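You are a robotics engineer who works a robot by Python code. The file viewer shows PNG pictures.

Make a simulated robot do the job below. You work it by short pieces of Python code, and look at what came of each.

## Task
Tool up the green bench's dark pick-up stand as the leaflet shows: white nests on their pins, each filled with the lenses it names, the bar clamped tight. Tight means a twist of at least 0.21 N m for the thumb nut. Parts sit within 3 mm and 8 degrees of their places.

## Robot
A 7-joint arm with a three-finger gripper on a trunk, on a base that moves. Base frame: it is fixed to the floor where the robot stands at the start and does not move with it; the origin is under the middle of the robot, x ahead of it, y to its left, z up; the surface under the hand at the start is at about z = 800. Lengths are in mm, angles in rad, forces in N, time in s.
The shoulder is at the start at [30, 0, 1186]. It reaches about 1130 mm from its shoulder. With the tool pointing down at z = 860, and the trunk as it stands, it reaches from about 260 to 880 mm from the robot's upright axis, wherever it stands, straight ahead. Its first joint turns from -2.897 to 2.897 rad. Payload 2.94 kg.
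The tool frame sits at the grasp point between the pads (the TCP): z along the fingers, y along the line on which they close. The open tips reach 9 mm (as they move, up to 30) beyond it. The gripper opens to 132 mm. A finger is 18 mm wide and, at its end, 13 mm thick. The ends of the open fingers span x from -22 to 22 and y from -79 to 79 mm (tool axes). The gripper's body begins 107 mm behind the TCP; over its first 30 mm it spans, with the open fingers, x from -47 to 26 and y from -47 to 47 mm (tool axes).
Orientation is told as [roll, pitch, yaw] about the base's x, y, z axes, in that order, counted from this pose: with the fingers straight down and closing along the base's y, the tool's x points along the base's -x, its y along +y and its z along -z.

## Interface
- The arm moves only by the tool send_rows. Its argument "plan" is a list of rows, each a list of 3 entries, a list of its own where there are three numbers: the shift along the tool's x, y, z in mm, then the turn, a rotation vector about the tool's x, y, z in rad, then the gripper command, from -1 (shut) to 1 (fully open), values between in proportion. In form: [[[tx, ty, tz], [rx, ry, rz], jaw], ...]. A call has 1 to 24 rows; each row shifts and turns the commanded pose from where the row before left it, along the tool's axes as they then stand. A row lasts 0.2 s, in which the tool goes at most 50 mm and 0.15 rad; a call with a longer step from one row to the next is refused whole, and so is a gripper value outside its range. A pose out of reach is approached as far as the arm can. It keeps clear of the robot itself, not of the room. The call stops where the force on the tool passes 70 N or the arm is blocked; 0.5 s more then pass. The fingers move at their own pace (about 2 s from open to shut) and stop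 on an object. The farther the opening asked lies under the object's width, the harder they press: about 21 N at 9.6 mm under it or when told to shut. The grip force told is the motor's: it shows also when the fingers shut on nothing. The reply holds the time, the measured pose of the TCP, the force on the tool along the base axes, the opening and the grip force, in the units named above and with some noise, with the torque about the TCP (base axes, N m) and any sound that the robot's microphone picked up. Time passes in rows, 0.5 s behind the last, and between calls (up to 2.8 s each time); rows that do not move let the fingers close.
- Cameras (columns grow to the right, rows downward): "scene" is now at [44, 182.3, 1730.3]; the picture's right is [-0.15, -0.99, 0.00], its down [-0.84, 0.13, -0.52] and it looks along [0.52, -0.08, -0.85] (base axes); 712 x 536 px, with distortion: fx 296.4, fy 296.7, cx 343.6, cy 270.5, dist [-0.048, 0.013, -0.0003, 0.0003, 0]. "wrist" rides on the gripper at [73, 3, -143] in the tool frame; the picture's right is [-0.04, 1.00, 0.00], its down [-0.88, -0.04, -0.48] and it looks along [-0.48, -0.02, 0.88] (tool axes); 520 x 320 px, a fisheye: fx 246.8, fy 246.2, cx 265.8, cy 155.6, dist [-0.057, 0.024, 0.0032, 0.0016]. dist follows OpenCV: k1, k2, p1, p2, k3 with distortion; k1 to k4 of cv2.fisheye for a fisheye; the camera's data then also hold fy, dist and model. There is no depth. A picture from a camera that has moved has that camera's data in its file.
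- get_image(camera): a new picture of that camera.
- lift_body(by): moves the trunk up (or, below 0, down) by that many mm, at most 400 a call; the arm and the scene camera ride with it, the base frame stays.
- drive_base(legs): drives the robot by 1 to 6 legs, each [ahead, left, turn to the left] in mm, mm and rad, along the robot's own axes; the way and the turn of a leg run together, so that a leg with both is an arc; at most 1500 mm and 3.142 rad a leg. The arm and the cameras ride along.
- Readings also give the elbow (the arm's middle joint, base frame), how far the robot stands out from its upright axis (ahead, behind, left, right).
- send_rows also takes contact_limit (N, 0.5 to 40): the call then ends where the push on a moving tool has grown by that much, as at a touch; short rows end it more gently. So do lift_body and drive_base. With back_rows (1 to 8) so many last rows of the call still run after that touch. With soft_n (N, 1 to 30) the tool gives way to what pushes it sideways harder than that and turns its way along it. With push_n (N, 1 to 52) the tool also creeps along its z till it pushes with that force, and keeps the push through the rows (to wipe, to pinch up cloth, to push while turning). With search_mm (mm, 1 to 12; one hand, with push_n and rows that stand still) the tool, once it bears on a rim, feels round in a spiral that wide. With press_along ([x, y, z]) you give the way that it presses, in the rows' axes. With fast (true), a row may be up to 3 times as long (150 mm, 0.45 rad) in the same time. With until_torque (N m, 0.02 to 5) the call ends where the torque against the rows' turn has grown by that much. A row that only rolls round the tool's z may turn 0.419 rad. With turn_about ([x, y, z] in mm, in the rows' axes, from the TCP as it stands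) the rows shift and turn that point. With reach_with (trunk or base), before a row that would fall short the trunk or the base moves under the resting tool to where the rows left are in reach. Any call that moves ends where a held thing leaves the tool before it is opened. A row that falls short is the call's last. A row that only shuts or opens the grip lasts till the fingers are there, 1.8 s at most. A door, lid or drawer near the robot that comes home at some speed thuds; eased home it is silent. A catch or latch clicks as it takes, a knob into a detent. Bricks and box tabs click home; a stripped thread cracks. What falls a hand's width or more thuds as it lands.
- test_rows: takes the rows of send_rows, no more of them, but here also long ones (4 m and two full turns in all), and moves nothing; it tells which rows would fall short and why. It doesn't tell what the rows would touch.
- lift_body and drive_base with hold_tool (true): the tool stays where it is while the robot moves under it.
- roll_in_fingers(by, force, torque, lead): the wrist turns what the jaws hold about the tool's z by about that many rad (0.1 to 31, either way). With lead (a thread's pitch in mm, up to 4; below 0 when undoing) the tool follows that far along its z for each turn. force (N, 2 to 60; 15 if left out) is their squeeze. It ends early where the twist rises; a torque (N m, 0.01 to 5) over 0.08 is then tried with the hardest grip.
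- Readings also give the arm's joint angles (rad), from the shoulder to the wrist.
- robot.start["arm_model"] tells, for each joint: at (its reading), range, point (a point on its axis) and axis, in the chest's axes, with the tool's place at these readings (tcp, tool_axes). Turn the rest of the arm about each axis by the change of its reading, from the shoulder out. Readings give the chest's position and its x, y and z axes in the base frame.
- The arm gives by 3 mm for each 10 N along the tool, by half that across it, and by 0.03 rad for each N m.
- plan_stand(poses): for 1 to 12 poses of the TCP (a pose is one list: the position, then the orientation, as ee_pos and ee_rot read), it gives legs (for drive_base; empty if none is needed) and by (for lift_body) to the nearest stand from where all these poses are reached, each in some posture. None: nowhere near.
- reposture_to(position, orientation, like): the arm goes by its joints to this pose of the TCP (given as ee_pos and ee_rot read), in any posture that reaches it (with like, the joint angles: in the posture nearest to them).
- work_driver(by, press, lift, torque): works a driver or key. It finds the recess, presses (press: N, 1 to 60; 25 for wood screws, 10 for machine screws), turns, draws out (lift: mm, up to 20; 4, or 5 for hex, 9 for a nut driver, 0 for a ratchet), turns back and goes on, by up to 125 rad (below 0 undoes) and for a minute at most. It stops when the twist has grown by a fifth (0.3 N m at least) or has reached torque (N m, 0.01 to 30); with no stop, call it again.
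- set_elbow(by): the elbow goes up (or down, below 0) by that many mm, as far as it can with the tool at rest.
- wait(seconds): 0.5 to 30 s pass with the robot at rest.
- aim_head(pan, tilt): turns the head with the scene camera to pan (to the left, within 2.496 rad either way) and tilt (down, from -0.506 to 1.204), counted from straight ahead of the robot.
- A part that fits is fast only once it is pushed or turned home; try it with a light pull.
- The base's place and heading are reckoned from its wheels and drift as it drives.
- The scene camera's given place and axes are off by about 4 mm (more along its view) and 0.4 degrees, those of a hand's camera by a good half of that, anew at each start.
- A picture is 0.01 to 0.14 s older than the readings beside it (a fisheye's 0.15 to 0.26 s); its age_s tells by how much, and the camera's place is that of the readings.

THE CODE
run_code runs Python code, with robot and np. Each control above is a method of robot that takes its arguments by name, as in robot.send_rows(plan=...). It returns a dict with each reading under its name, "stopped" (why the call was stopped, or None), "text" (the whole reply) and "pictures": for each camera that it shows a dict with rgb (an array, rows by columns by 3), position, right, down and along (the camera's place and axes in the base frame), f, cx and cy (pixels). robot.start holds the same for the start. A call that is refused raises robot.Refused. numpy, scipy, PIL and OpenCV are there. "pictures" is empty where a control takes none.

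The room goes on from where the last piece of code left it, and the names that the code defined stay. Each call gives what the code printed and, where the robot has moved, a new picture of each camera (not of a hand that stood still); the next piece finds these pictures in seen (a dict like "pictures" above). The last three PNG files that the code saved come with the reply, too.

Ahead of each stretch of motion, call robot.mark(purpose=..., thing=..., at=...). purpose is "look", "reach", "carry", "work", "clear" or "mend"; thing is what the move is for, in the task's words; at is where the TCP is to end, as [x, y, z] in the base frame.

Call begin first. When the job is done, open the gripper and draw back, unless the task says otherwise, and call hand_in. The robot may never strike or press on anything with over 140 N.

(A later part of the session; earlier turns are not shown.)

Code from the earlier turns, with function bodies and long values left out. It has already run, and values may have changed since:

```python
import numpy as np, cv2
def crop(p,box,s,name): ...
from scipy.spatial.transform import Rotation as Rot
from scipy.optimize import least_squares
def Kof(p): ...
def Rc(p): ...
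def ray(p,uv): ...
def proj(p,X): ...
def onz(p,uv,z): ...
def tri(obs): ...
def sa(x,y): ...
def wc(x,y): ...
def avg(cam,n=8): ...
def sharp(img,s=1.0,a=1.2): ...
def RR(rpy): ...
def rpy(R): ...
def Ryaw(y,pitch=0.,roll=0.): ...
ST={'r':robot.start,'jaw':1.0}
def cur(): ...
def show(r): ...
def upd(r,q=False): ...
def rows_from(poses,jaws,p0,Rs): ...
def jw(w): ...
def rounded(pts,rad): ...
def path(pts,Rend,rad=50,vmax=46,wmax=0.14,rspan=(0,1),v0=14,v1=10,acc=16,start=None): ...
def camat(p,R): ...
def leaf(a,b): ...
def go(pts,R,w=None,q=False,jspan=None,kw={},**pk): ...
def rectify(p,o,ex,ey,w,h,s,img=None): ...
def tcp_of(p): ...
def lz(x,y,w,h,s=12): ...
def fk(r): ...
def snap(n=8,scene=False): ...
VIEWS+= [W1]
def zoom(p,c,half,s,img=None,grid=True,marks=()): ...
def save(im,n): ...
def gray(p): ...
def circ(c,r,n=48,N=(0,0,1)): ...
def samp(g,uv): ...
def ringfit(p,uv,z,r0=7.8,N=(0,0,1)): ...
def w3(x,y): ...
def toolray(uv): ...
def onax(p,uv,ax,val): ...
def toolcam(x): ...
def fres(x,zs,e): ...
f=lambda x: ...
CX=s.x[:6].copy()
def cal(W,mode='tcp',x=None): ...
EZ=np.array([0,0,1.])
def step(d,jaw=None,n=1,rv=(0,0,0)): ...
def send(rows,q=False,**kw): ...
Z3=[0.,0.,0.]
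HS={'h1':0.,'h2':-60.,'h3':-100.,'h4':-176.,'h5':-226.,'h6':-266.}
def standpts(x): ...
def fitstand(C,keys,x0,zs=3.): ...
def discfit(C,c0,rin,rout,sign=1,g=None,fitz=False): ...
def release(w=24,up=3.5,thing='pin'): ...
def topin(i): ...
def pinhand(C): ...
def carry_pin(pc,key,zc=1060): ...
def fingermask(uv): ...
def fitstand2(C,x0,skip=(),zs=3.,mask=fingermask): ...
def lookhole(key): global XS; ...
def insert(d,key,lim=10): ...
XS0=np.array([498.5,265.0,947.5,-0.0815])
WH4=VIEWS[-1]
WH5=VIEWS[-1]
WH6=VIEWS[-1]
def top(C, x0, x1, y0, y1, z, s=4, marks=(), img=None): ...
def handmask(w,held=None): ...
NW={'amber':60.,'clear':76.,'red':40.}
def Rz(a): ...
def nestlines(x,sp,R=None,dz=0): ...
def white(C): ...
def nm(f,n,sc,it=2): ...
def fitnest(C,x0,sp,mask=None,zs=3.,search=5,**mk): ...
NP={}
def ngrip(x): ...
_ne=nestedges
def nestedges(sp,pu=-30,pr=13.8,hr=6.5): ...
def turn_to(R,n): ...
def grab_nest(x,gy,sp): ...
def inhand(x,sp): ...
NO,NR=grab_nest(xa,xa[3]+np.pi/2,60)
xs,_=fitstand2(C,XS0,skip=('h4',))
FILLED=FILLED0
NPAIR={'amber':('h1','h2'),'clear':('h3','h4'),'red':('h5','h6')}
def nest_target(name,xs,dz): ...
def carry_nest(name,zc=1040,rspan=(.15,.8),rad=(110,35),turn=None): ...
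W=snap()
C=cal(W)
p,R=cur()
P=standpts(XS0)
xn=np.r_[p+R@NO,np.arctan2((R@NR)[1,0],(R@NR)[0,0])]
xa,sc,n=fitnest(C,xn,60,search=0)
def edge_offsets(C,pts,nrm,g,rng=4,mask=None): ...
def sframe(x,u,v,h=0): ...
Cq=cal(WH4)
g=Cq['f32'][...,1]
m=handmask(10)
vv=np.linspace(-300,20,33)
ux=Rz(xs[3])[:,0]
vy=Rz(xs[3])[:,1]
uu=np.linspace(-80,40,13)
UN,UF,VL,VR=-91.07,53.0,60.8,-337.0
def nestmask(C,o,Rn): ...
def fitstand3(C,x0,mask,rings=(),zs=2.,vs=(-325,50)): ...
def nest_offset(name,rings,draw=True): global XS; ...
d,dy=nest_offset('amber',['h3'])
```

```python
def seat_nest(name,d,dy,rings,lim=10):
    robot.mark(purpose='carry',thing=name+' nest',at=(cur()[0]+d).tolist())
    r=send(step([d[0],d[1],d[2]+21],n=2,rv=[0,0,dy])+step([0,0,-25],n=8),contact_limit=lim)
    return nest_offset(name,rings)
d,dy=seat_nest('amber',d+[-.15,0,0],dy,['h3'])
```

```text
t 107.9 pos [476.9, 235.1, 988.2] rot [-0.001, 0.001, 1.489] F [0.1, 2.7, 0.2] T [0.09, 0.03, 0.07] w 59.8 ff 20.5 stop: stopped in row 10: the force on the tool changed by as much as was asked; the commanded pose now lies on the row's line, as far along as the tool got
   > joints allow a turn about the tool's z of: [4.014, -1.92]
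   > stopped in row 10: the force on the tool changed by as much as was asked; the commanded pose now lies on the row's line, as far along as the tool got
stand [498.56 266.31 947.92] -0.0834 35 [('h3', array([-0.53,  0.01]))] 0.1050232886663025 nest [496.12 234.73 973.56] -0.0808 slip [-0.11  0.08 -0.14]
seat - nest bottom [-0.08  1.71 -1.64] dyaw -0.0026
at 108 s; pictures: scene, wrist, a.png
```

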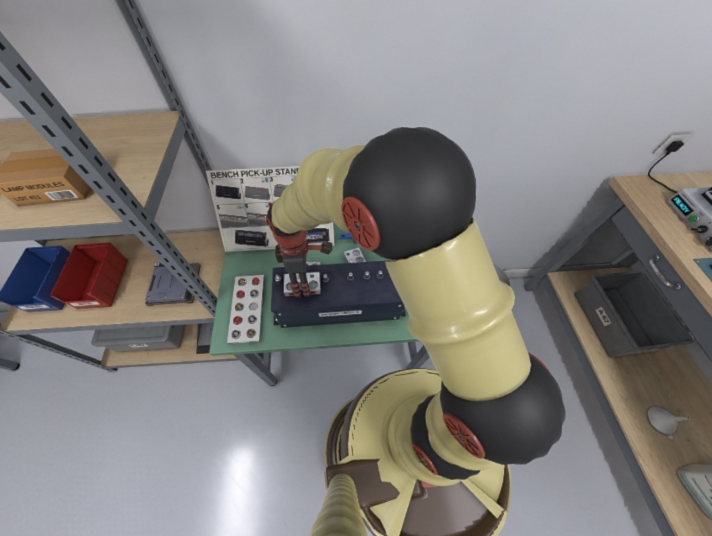

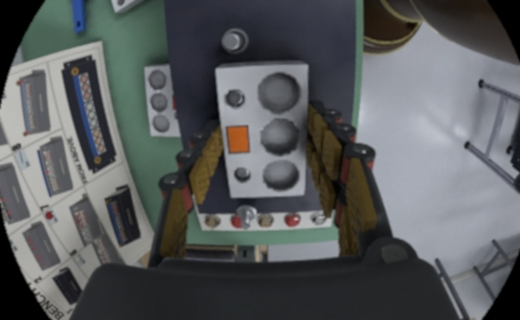

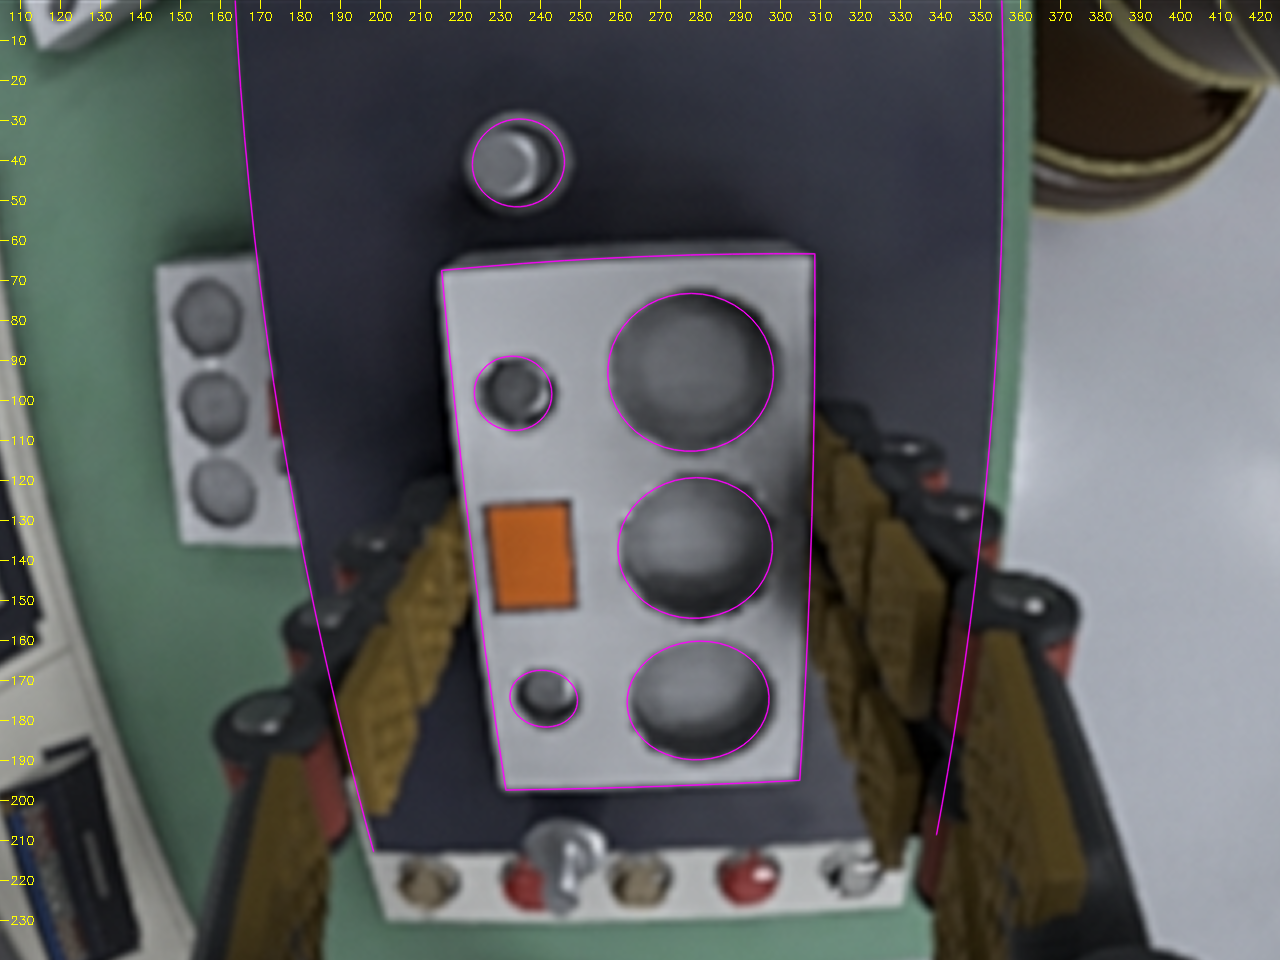

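```python
def let_go_nest(name,d):
    r=send(step([0,d[1]*.4,min(d[2],0)-0.8])+step([0,0,0]))
    robot.mark(purpose='clear',thing=name+' nest',at=(cur()[0]+EZ*45).tolist())
    return send([[Z3,Z3,jw(76)]])
def tonest(name,gy,rspan=(.12,.8)):
    x=NP[name];t=ngrip(x)+EZ*55;p=cur()[0]
    robot.mark(purpose='reach',thing=name+' nest',at=(t-EZ*40).tolist())
    r=go([[p[0],p[1],1050],[t[0],t[1],1050],t],Ryaw(gy),rad=[35,50],rspan=rspan,v0=10,v1=8,acc=14)
    W=snap();C=cal(W);xa,sc,n=fitnest(C,x,NW[name]);print(xa,sc,n)
    save(zoom(C,(265,130),(150,125),4,marks=[proj(C,l) for l in nestlines(xa,NW[name])]),'a.png')
    return xa
let_go_nest('amber',d)
xa=tonest('clear',NP['clear'][3]-np.pi/2,rspan=(.12,.65))
```

```text
t 108.5 pos [476.4, 235.2, 988.2] rot [0.001, 0.003, 1.484] F [1.6, 4.0, 4.0] T [0.22, 0.06, 0.17] w 59.8 ff 20.8 stop: None
   > joints allow a turn about the tool's z of: [4.014, -1.92]
t 110.5 pos [475.7, 234.5, 989.0] rot [0.004, 0.004, 1.484] F [-0.7, 0.5, 0.9] T [0.0, -0.02, -0.03] w 75.8 ff 0.0 stop: None
   > mean force: [0.21, 0.34, -0.18]
   > joints allow a turn about the tool's z of: [4.014, -1.92]
t 114.1 pos [622.4, 36.1, 876.0] rot [-0.004, -0.001, 0.194] F [0.2, 0.5, -0.3] T [-0.03, 0.0, -0.02] w 75.8 ff 0.1 stop: None
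   > joints allow a turn about the tool's z of: [3.142, -2.793]
[619.15  61.01 816.65   1.76] 35.57087543511044 276
at 114 s; pictures: scene, wrist, a.png
```

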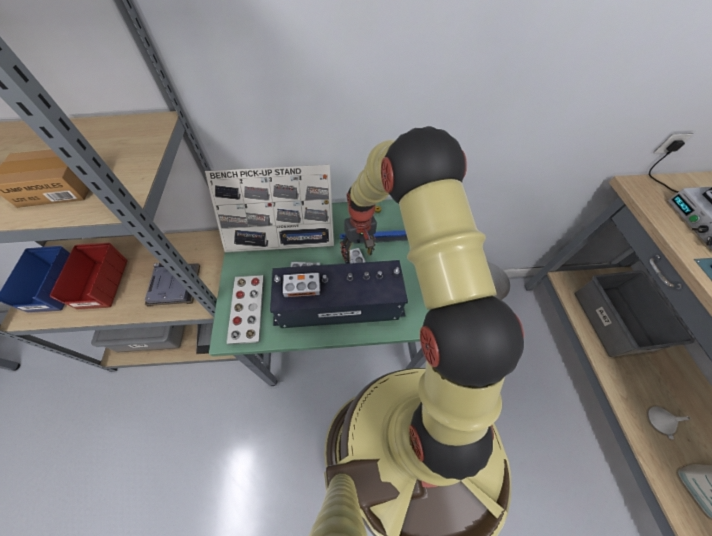

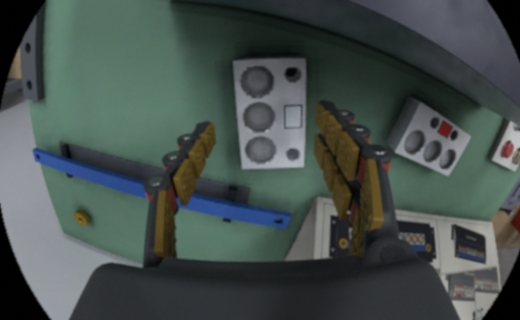

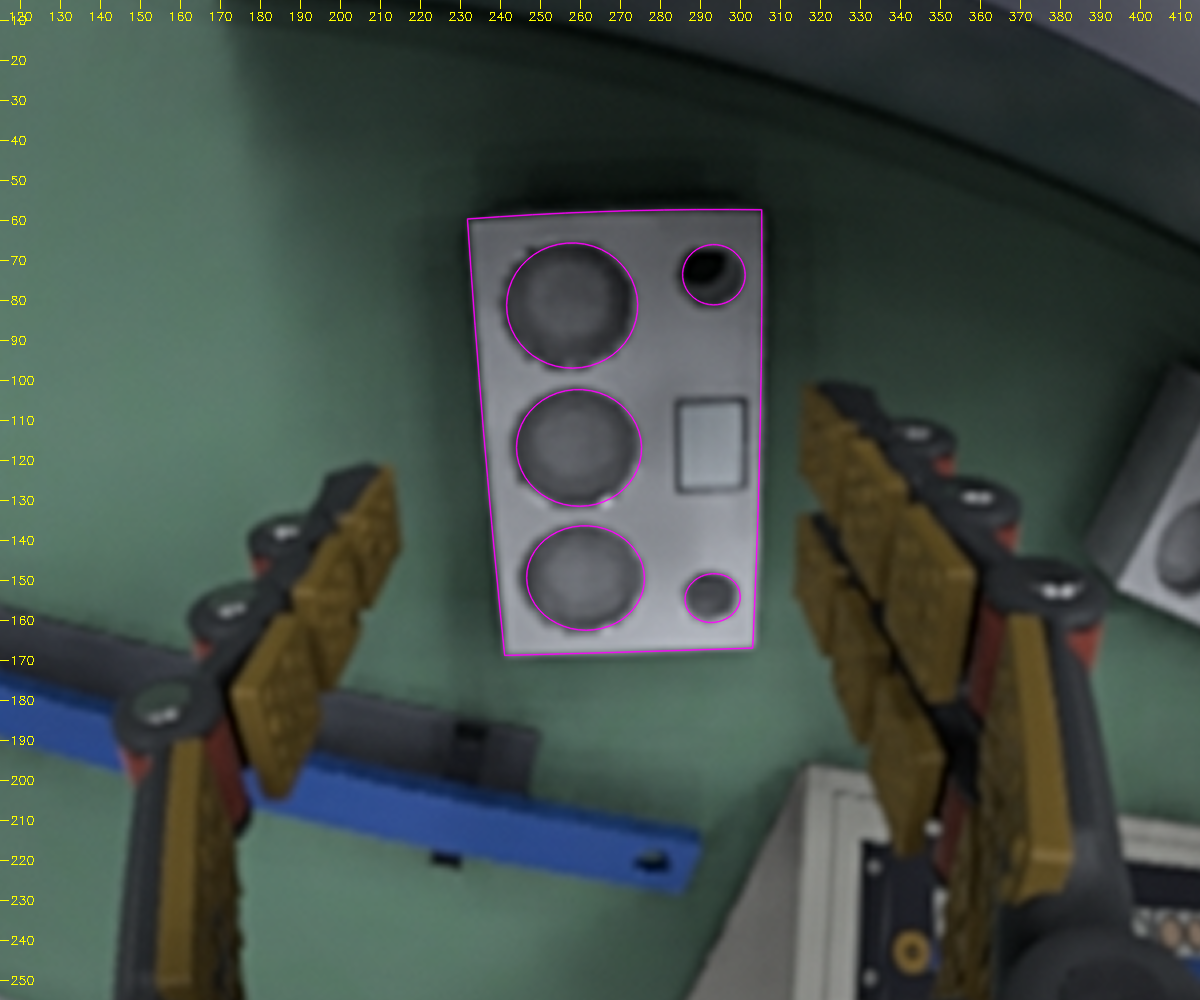

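```python
WN2=VIEWS[-1]
xb=xa.copy();xb[2]=818
NO,NR=grab_nest(xb,xa[3]-np.pi/2,76)
assert 58<ST['r']['width']<62 and 9<NO[2]<21
r=carry_nest('clear',zc=1045,rspan=(.25,.85),rad=(70,35))
d,dy=nest_offset('clear',['h2','h5'])
```

```text
t 116.5 pos [622.2, 42.8, 835.5] rot [-0.001, -0.003, 0.189] F [0.2, 0.1, -0.4] T [0.03, -0.05, 0.01] w 59.9 ff 20.7 stop: None
   > mean force: [-0.27, -0.12, -0.13]
   > joints allow a turn about the tool's z of: [3.142, -2.793]
[618.02  61.88 824.62   1.76] 35.39109273106897 240 in hand [ 0.55 19.54 10.86] 0.0006513653222479899
t 121.0 pos [469.1, 128.2, 1006.8] rot [-0.003, 0.004, -1.647] F [0.2, -0.4, -1.9] T [0.01, -0.03, 0.01] w 59.9 ff 20.2 stop: None
   > joints allow a turn about the tool's z of: [1.047, -4.887]
stand [498.98 265.41 946.44] -0.0832 40 [('h2', array([-0.23,  0.  ]))] 0.17396209421458764 nest [488.58 128.27 996.99] -0.0743 slip [-0.01  0.96  1.11]
seat - nest bottom [ -1.    -0.48 -26.55] dyaw -0.0089
at 121 s; pictures: scene, wrist, a.png
```

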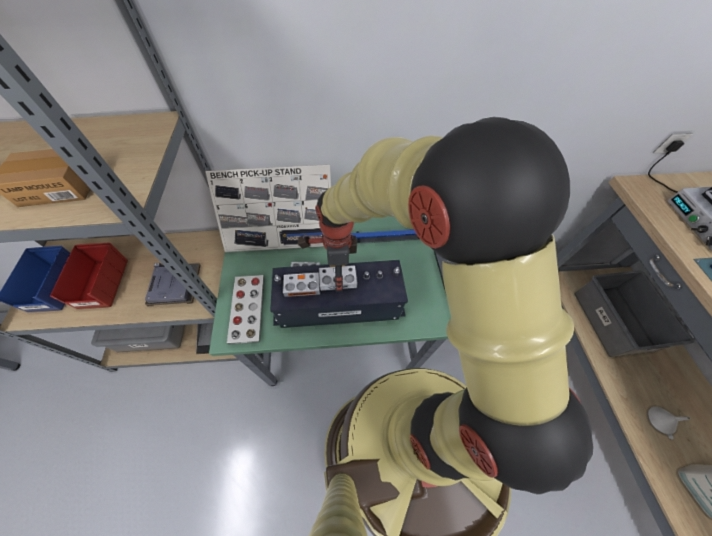

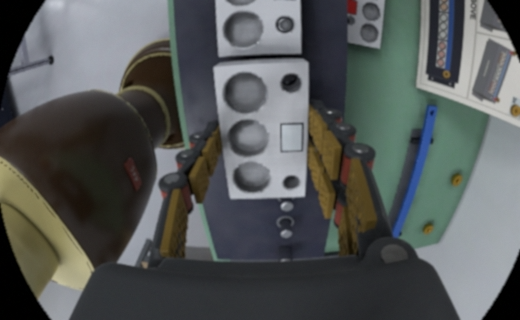

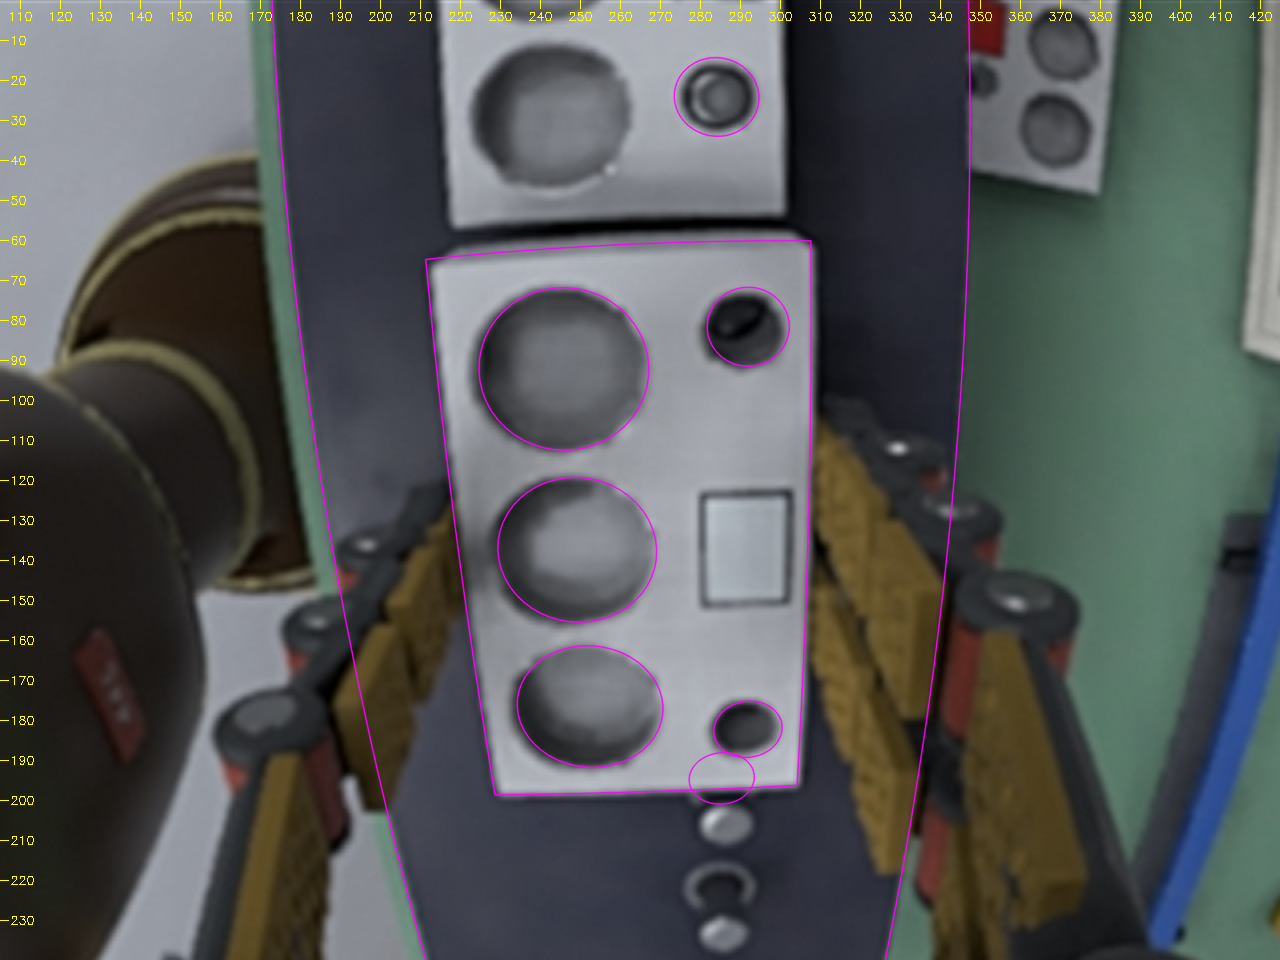

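```python
def nestedges(sp,pu=-30,pr=13.8,hr=6.5,drop=None):
    P,N=_ne(sp,pu,pr,hr)
    if drop is not None: k=~(np.isclose(P[:,1],drop*52));P,N=P[k],N[k]
    return P,N
W=VIEWS[-1];C=cal(W);p,R=cur()
xn=np.r_[p+R@NO,np.arctan2((R@NR)[1,0],(R@NR)[0,0])];xa,sc,n=fitnest(C,xn,76,search=0,zs=1,drop=1);print(xn,xa,round(xa[3],4))
P=standpts(XS);m=nestmask(C,NO,NR)
xam,sc,n=fitnest(C,np.r_[(P['h1']+P['h2'])/2+24*EZ,XS[3]],60,mask=m,search=0,zs=1);print('amber',xam,round(xam[3],4),(P['h1']+P['h2'])/2+24*EZ,n)
for k in('h2','h5','h6'): print(k,discfit(C,P[k]+18*EZ,4.6,6.8 if k!='h2' else 6.2)[0]-P[k])
XS2,n,e,me=fitstand3(C,XS0,m,['h6']);print(XS2,round(XS2[3],4),e)
save(zoom(C,(265,120),(70,120),4,marks=[proj(C,l) for l in nestlines(xa,76)+nestlines(xam,60)]+[proj(C,circ(P[k],8.5)) for k in ('h5','h6')]+[proj(C,circ(P[k]+EZ*18,5.5)) for k in ('h2','h5','h6')]),'a.png')
```

```text
[488.59 127.31 995.88  -0.08] [488.5  127.76 996.31  -0.08] -0.0752
amber [495.54 234.3  970.87  -0.08] -0.0773 [496.49 235.52 970.44] 120
h2 [  5.47 -10.21  18.  ]
h5 [-0.35 -0.3  18.  ]
h6 [-0.24 -0.08 18.  ]
[498.38 266.31 947.16  -0.08] -0.0805 [('h6', array([0.04, 0.  ]))]
at 121 s; pictures: a.png
```

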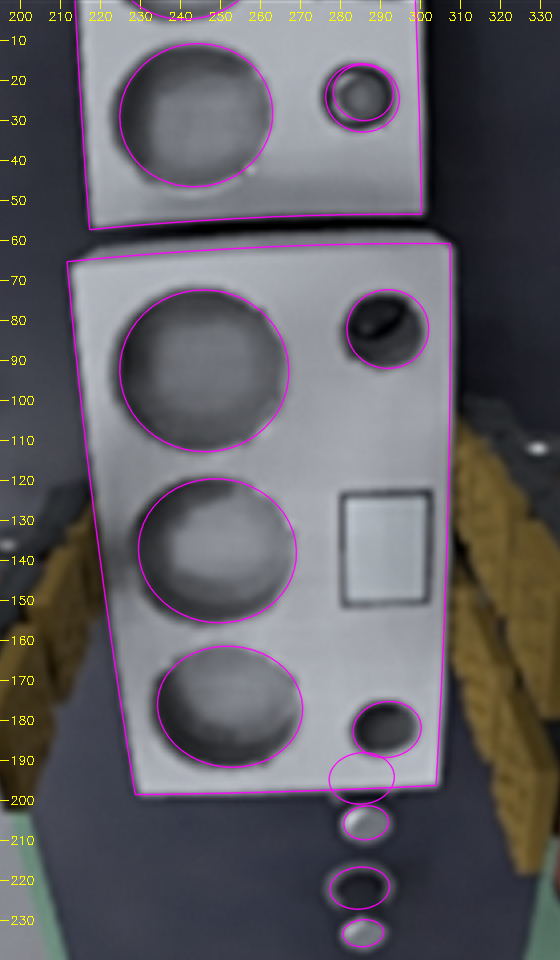

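```python
def nest_offset(name,rings,drop=None):
    global XS
    W=snap();C=cal(W);p,R=cur()
    xn=np.r_[p+R@NO,np.arctan2((R@NR)[1,0],(R@NR)[0,0])];drop=1 if (NR[:,1]@[1,0,0])>0 else -1
    xa,sc,n=fitnest(C,xn,NW[name],search=0,zs=1,drop=drop)
    XS,n,e,me=fitstand3(C,XS0,nestmask(C,NO,NR),rings);print('stand',XS[:3],round(XS[3],4),n,e,me,'nest',xa[:3],round(xa[3],4),'slip',xa[:3]-xn[:3])
    P=standpts(XS);a,b=NPAIR[name]
    bot=xa[:3]+R@np.array([0,0,24.])
    d=(P[a]+P[b])/2-bot;dy=XS[3]-xa[3];print('seat - nest bottom',d,'dyaw',round(dy,4))
    vv=np.linspace(VR,VL,40)
    save(zoom(C,(265,125),(130,125),4,marks=[proj(C,l) for l in nestlines(xa,NW[name])]+[proj(C,circ(P[k],8.5)) for k in rings]+[proj(C,sframe(XS,vv*0+u,vv)) for u in(UN,UF)]),'a.png')
    return d,dy
d,dy=seat_nest('clear',np.array([-1.2,0.2,-25.5]),-0.005,['h6'])
```

```text
t 123.8 pos [469.5, 126.4, 984.2] rot [0.003, 0.0, -1.654] F [1.2, -0.2, -2.0] T [-0.02, 0.01, 0.0] w 59.9 ff 21.1 stop: stopped in row 10: the force on the tool changed by as much as was asked; the commanded pose now lies on the row's line, as far along as the tool got
   > joints allow a turn about the tool's z of: [1.047, -4.887]
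   > stopped in row 10: the force on the tool changed by as much as was asked; the commanded pose now lies on the row's line, as far along as the tool got
stand [499.4  265.29 950.72] -0.0814 36 [('h6', array([-0.41, -0.  ]))] 0.6090865186439061 nest [488.91 125.83 973.83] -0.0818 slip [-0.14  0.51  0.43]
seat - nest bottom [-0.81  1.92  0.89] dyaw 0.0004
at 124 s; pictures: scene, wrist, a.png
```

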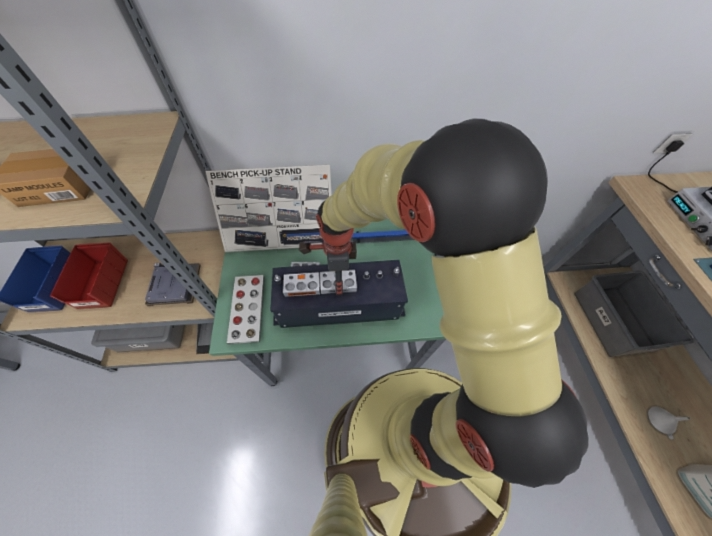

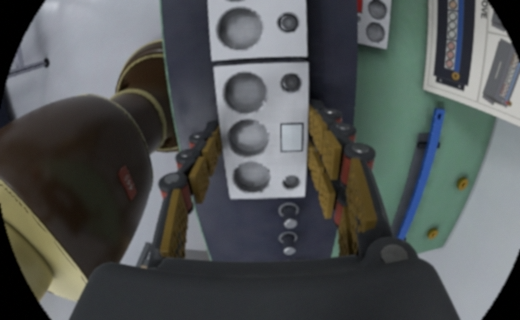

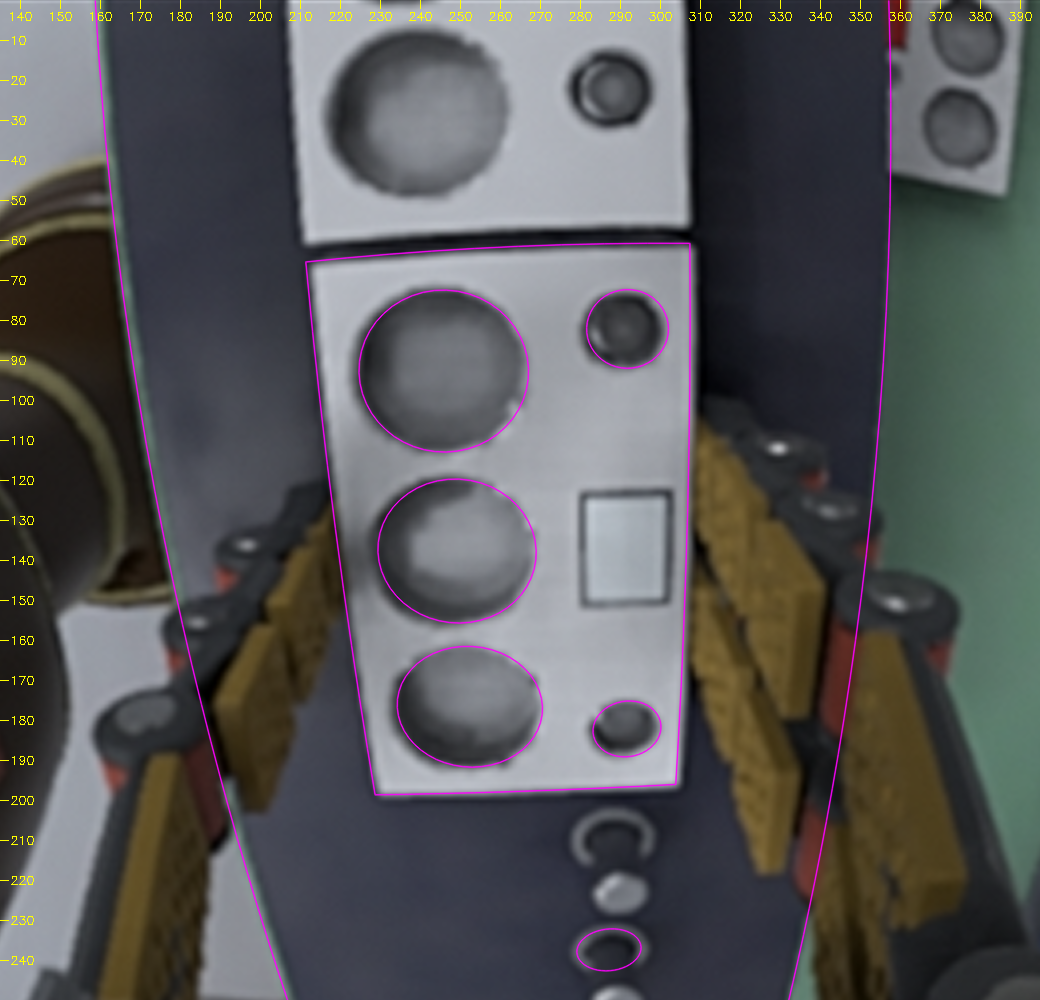

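```python
let_go_nest('clear',np.array([0,0.5,-0.7]))
xa=tonest('red',NP['red'][3]+np.pi/2-2*np.pi);WN3=VIEWS[-1]
C=cal(WN3);vv=np.linspace(VR,VL,60)
save(zoom(C,(260,130),(200,125),3,marks=[proj(C,l) for l in nestlines(xa,40)]+[proj(C,sframe(XS0,vv*0+UF,vv))]),'a.png')
```

```text
t 124.3 pos [469.1, 126.6, 984.1] rot [0.001, 0.0, -1.654] F [-0.4, -1.5, 3.2] T [0.09, 0.11, 0.01] w 59.9 ff 20.7 stop: None
   > joints allow a turn about the tool's z of: [1.047, -4.887]
t 126.2 pos [466.7, 127.9, 986.1] rot [0.003, -0.002, -1.654] F [0.3, -0.7, -0.1] T [0.0, -0.02, -0.04] w 75.8 ff 0.1 stop: None
   > mean force: [0.26, -0.04, -0.2]
   > joints allow a turn about the tool's z of: [1.047, -4.887]
t 128.7 pos [618.4, 224.8, 871.9] rot [-0.004, 0.003, -1.745] F [0.0, -0.6, 0.6] T [-0.01, 0.0, 0.0] w 75.8 ff 0.2 stop: None
   > joints allow a turn about the tool's z of: [0.873, -5.061]
[596.37 234.65 819.96   2.96] 36.42394358186345 276
at 129 s; pictures: scene, wrist, a.png
```

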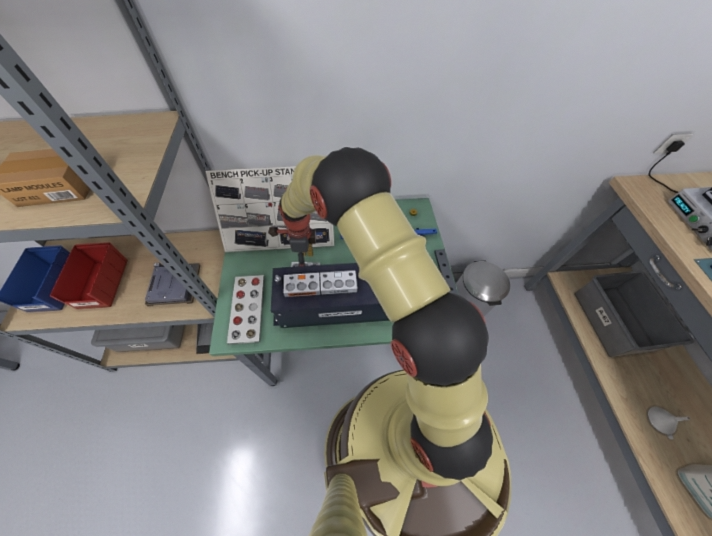

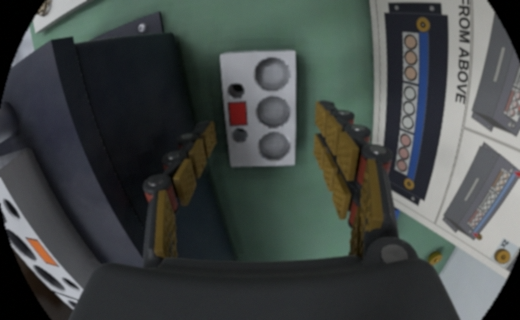

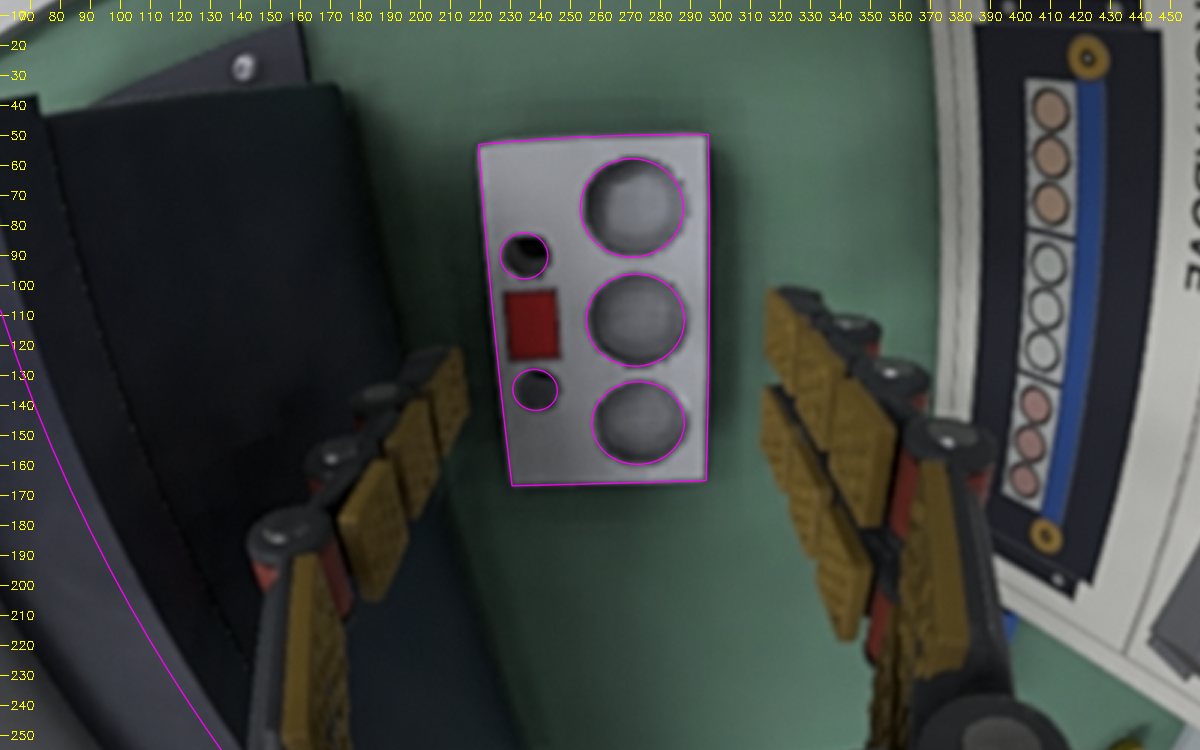

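```python
def snap(n=6,settle=True):
    if settle: upd(robot.wait(seconds=0.5),q=True)
    p=avg('wrist',n);p['tcp']=cur();p['width']=ST['r']['width'];VIEWS.append(p)
    return p
W=snap();show(ST['r']);C=cal(W);xa,sc,n=fitnest(C,xa,40);print(xa,sc,n);WN3=W
print('wall foot',onz(C,(193,110),799),onz(C,(172,35),799),onz(C,(230,240),799))
```

```text
t 129.2 pos [618.4, 224.6, 872.1] rot [-0.003, 0.004, -1.743] F [-0.6, -0.5, -0.5] T [0.02, 0.01, 0.02] w 75.8 ff 0.1 stop: None
   > mean force: [0.34, 0.01, -0.34]
[596.65 233.49 823.7    2.97] 35.11226785684978 276
wall foot [552.41 241.22 799.  ] [553.27 316.8  799.  ] [536.8   65.15 799.  ]
at 129 s; pictures: scene, wrist
```

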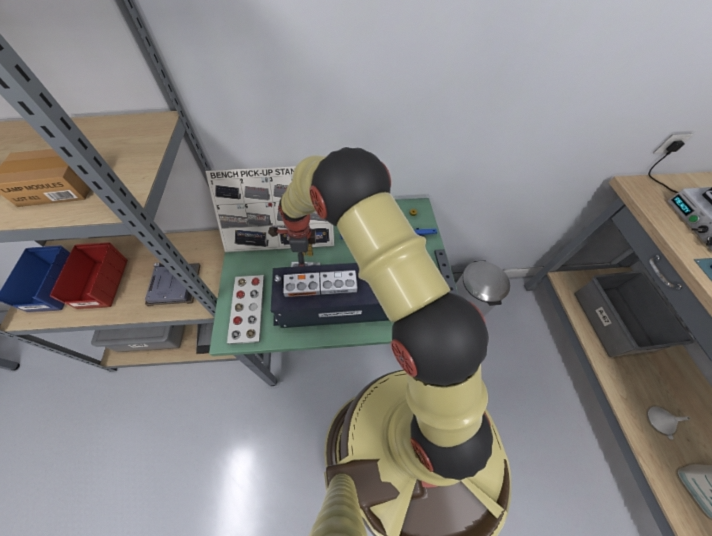

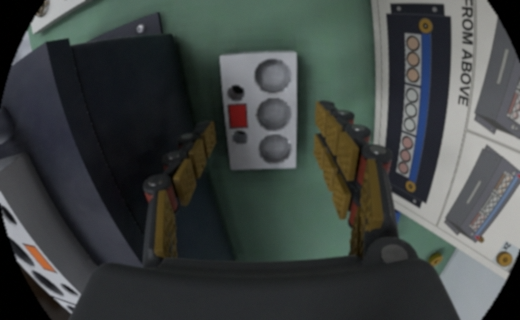

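```python
NO,NR=grab_nest(xa,xa[3]+np.pi/2-2*np.pi,40)
assert 58<ST['r']['width']<62 and 9<NO[2]<21
def path(pts,Rend,rad=50,vmax=46,wmax=0.14,rspan=(0,1),v0=14,v1=10,acc=16,start=None,longway=False):
    p0,Rs=start if start is not None else cur()
    P=rounded([p0]+list(pts),rad); s=np.r_[0,np.cumsum(np.linalg.norm(np.diff(P,axis=0),axis=1))];L=max(s[-1],1e-6)
    rv=Rot.from_matrix(Rs.T@Rend).as_rotvec();ang=np.linalg.norm(rv)
    if longway: rv=rv/ang*(ang-2*np.pi);ang=2*np.pi-ang
    ss=np.linspace(0,L,600);u=np.clip((ss/L-rspan[0])/(rspan[1]-rspan[0]),0,1)
    f=0.5*u+0.5*(3*u*u-2*u**3)
    v=np.minimum(np.minimum(np.sqrt(v0**2+2*acc*ss),np.sqrt(v1**2+2*acc*(L-ss))),vmax)
    dt=np.maximum(np.diff(ss)/(0.5*(v[1:]+v[:-1])),np.diff(f)*ang/wmax);T=np.r_[0,np.cumsum(dt)]
    n=max(int(np.ceil(T[-1])),1);tt=np.linspace(0,T[-1],n+1)[1:]
    si=np.interp(tt,T,ss);fi=np.interp(tt,T,f)
    return [(np.array([np.interp(x,s,P[:,k]) for k in range(3)]),Rs@Rot.from_rotvec(rv*g).as_matrix()) for x,g in zip(si,fi)]
t,R=nest_target('red',XS0,27);p=cur()[0]
rv=Rot.from_matrix(cur()[1].T@R).as_rotvec();lw=rv[2]>0
pk=dict(rad=[35,25],rspan=(.37,.93),v0=10,v1=8,acc=16,vmax=46,wmax=0.215,longway=lw)
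pts=[[p[0],p[1],1052],[t[0],t[1],1045],t]
ps=path(pts,R,**pk);print(len(ps),lw)
for q,Q in ps: print(q,rpy(Q))
rows=rows_from(ps,[-1]*len(ps),*cur());print(robot.test_rows(plan=rows[:24])['text'])
```

```text
t 131.6 pos [615.3, 230.2, 840.7] rot [0.0, -0.005, -1.742] F [1.2, 0.1, -0.3] T [0.03, -0.08, -0.01] w 59.9 ff 21.2 stop: None
   > mean force: [-0.18, -0.13, -0.14]
   > joints allow a turn about the tool's z of: [0.873, -5.061]
[596.04 232.96 824.63   2.97] 33.859900542685764 240 in hand [ -0.48 -19.45  16.08] 0.002084807502556678
22 True
[615.3  230.2  857.99] [ 0.   -0.   -1.74]
[615.3  230.2  890.41] [ 0.   -0.   -1.74]
[615.3  230.2  934.39] [ 0.   -0.   -1.74]
[615.3  230.2  979.12] [ 0.   -0.   -1.74]
[ 615.14  229.99 1022.53] [-0.   -0.01 -1.72]
[ 608.64  221.28 1045.01] [-0.   -0.   -1.51]
[ 597.5   206.36 1050.96] [-0.  -0.  -1.3]
[ 587.19  192.54 1050.74] [-0.   -0.   -1.09]
[ 577.75  179.89 1050.32] [-0.   -0.   -0.88]
[ 568.84  167.96 1049.92] [-0.   -0.   -0.67]
[ 560.26  156.47 1049.53] [-0.   -0.   -0.46]
[ 551.87  145.23 1049.16] [-0.   -0.   -0.25]
[ 543.54  134.07 1048.79] [-0.   -0.   -0.04]
[ 535.17  122.86 1048.41] [-0.   -0.    0.17]
[ 526.65  111.44 1048.03] [-0.   -0.    0.37]
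[ 517.83   99.63 1047.63] [-0.   -0.    0.58]
[ 508.53   87.17 1047.22] [-0.   -0.    0.79]
[ 498.44   73.66 1046.76] [-0. -0.  1.]
[ 487.01   58.34 1046.25] [-0.   -0.    1.21]
[ 472.74   39.23 1045.56] [-0.    0.    1.42]
[ 459.71   21.77 1029.83] [0.   0.   1.49]
[ 459.05   20.88 1014.58] [0.   0.   1.49]
every row is in reach
at 132 s; pictures: scene, wrist, a.png
```

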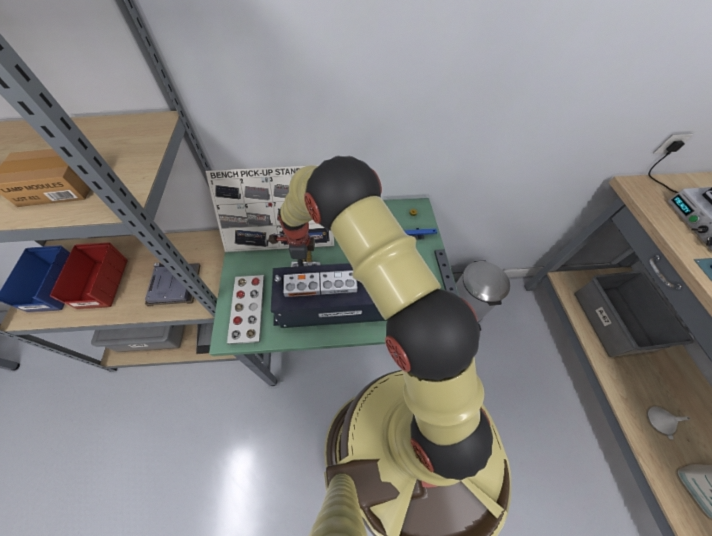

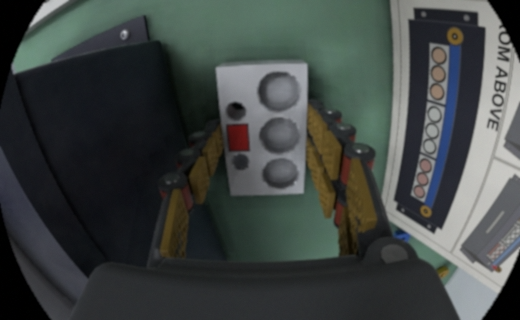

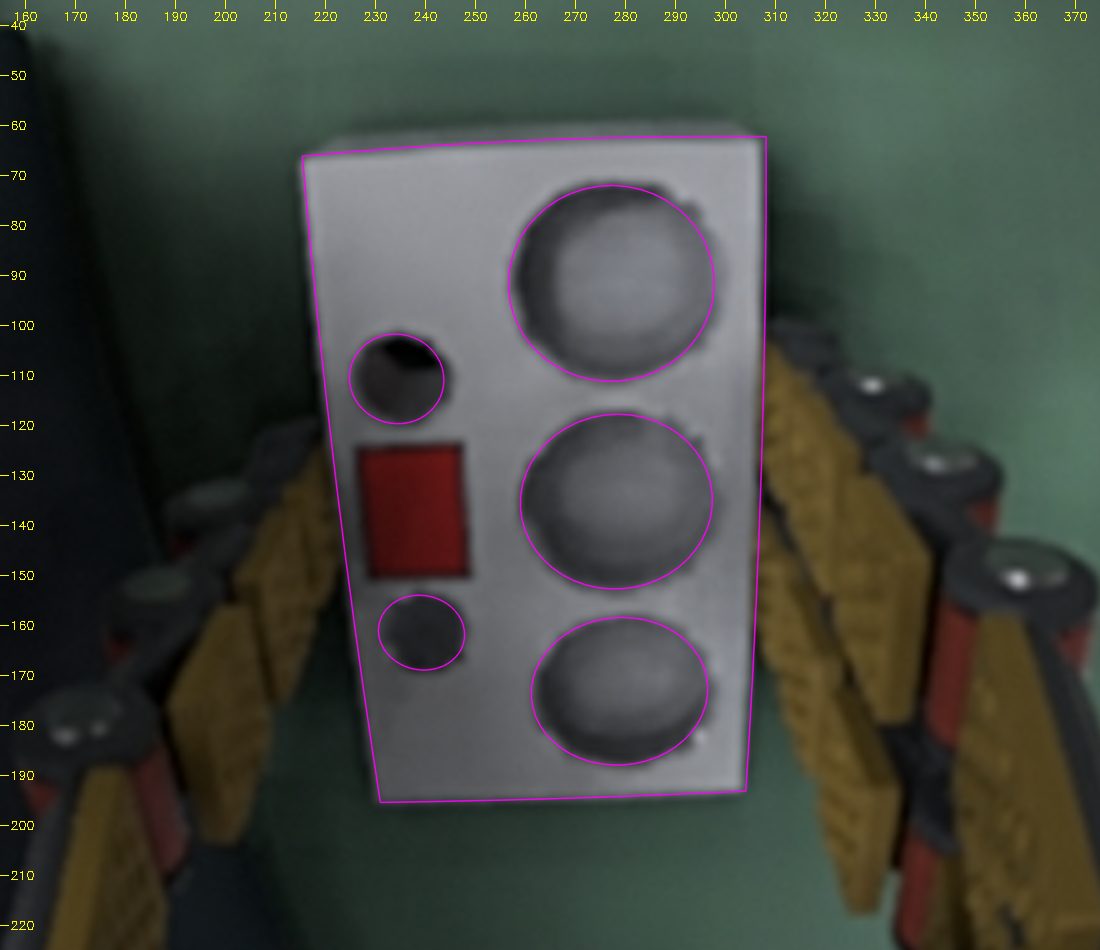

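```python
t=t+[0,1,2];pts=[[p[0],p[1],1055],[t[0],t[1],1050],t];pk.update(v1=5,acc=14)
robot.mark(purpose='carry',thing='red nest',at=(t-EZ*29).tolist())
print(len(path(pts,R,**pk)))
r=go(pts,R,kw=dict(fast=True),**pk)
d,dy=nest_offset('red',[])
W=VIEWS[-1];C=cal(W);P=standpts(XS);m=nestmask(C,NO,NR)
xc,sc,n=fitnest(C,np.r_[(P['h3']+P['h4'])/2+24*EZ,XS[3]],76,mask=m,search=3,zs=1);print('clear',xc,round(xc[3],4),(P['h3']+P['h4'])/2+24*EZ,n)
```

```text
22
t 137.3 pos [457.5, 24.9, 1014.8] rot [-0.001, -0.005, 1.48] F [-0.3, 0.0, -1.8] T [-0.02, 0.02, 0.04] w 59.9 ff 21.0 stop: None
   > joints allow a turn about the tool's z of: [4.363, -1.571]
stand [499.77 265.   948.12] -0.0822 39 [] 0.06331992797262842 nest [476.51  23.31 999.24] -0.0931 slip [-0.16 -0.36  0.25]
seat - nest bottom [  2.98  -3.57 -27.12] dyaw 0.0109
clear [487.69 124.88 974.57  -0.08] -0.0816 [488.44 127.47 972.12] 193
at 138 s; pictures: scene, wrist, a.png
```

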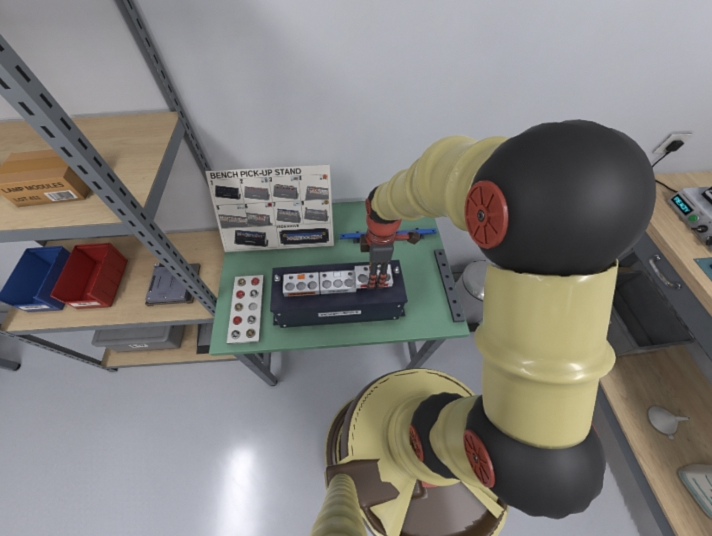

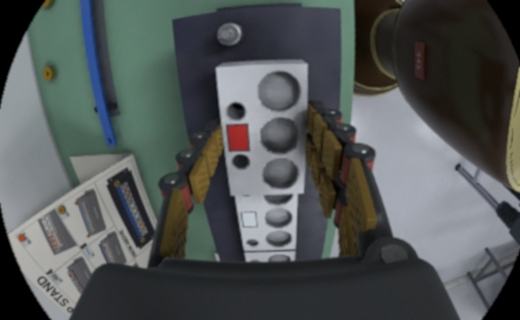

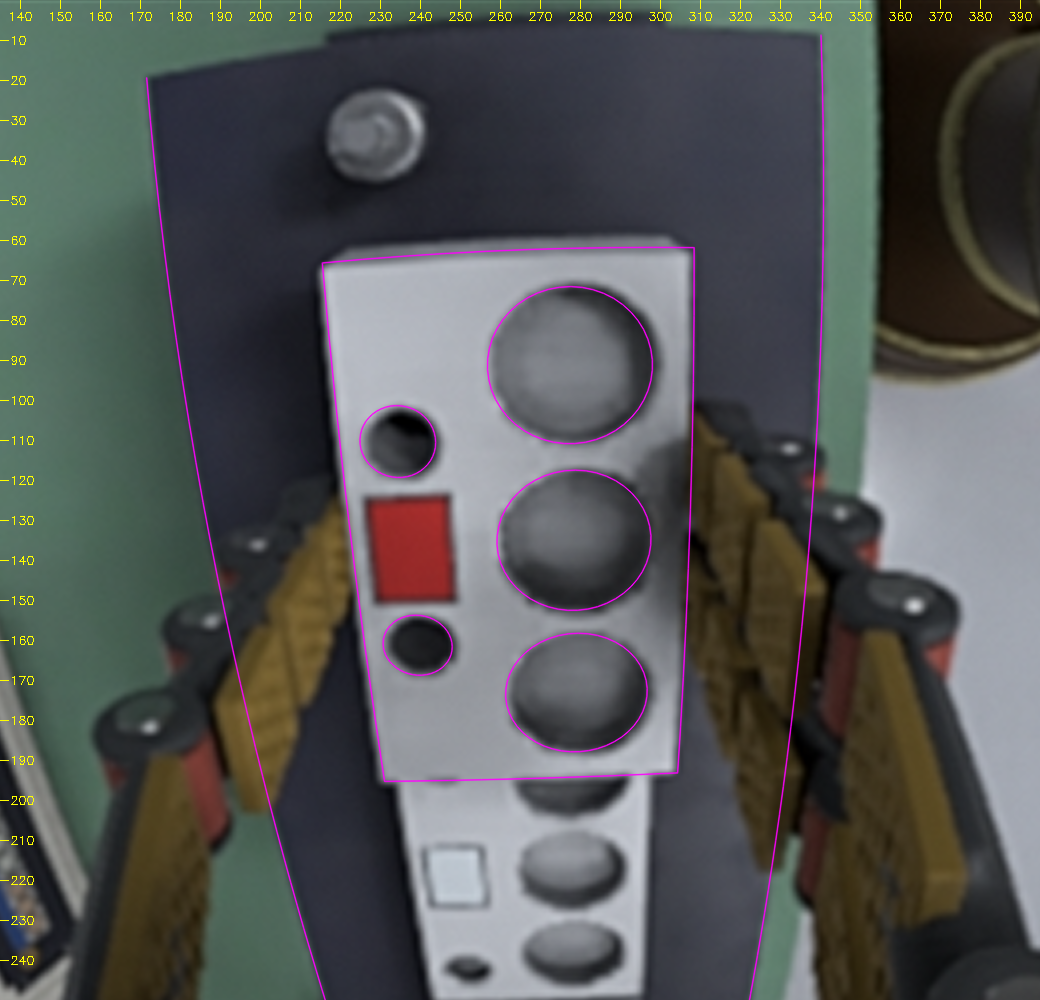

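```python
R_=Rz(XS[3]);uu=np.r_[np.linspace(22,48,8),np.linspace(-88,-62,8)]
print(edge_offsets(C,sframe(XS,uu,uu*0+VR),[R_[:,1]]*16,C['f32'][...,1]))
for h in(22,24,26):
    c0=sframe(XS,[0],[-316],h)[0];c,sc=discfit(C,c0,8.3,10.8);print(h,(c-c0)@R_,sc)
xc,sc,n=fitnest(C,np.r_[(P['h3']+P['h4'])/2+24*EZ,XS[3]],76,mask=m,search=3,zs=.05);print('clear',(xc[:3]-(P['h3']+P['h4'])/2)@R_)
# stud geometry from the pin-phase pictures
for Wq,fl in((WH6,'h6'),(WH5,'h5'),(WH4,'h4')):
    Cq=cal(Wq);F0=set(FILLED);FILLED={k for k in HS if k<fl};xq,_=fitstand2(Cq,XS0,skip=(fl,));FILLED=F0;Wq['xs']=xq
tiles=[]
for Wq in(WH6,WH5,WH4):
    Cq=cal(Wq);c=sframe(Wq['xs'],[0],[-316])[0]
    tiles.append(zoom(Cq,proj(Cq,c+EZ*24),20,11,marks=[proj(Cq,circ(c+EZ*h,r)) for h,r in((0,9),(24,9),(46,3.5))]))
save(np.hstack(tiles),'b.png')
```

```text
[-0.08 -0.03  0.06 -0.18  0.01  0.    0.14 -0.1  -0.38 -0.32 -0.5  -0.3  -0.36 -0.33 -0.35 -0.36]
22 [0.1  0.36 0.  ] 58.07428
24 [-0.15  0.38  0.  ] 56.584236
26 [-0.42  0.41  0.  ] 54.73733
clear [-0.44 -0.01 24.03]
at 138 s; pictures: b.png
```

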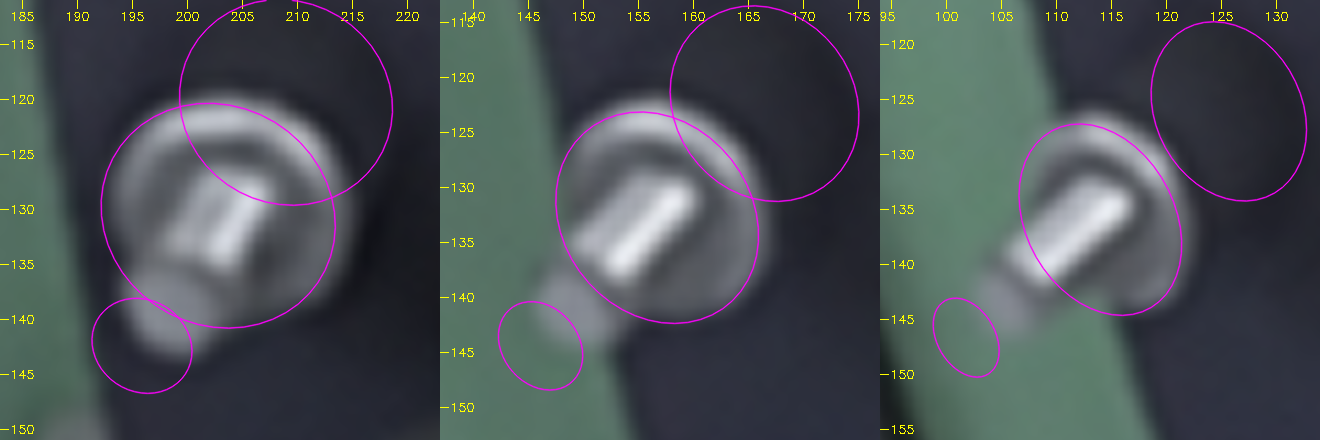

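```python
d,dy=seat_nest('red',d+[-.15,-.1,0],dy,[])
```

```text
t 140.5 pos [460.7, 20.9, 989.2] rot [0.001, -0.002, 1.497] F [-0.9, -0.4, -0.6] T [0.04, 0.02, 0.01] w 59.9 ff 21.0 stop: stopped in row 10: the force on the tool changed by as much as was asked; the commanded pose now lies on the row's line, as far along as the tool got
   > joints allow a turn about the tool's z of: [4.363, -1.571]
   > stopped in row 10: the force on the tool changed by as much as was asked; the commanded pose now lies on the row's line, as far along as the tool got
stand [499.2  265.   947.56] -0.0824 29 [] 0.04922569198932081 nest [479.88  19.68 973.5 ] -0.0761 slip [-0.23 -0.29  0.4 ]
seat - nest bottom [-0.91  0.1  -1.95] dyaw -0.0063
at 141 s; pictures: scene, wrist, a.png
```

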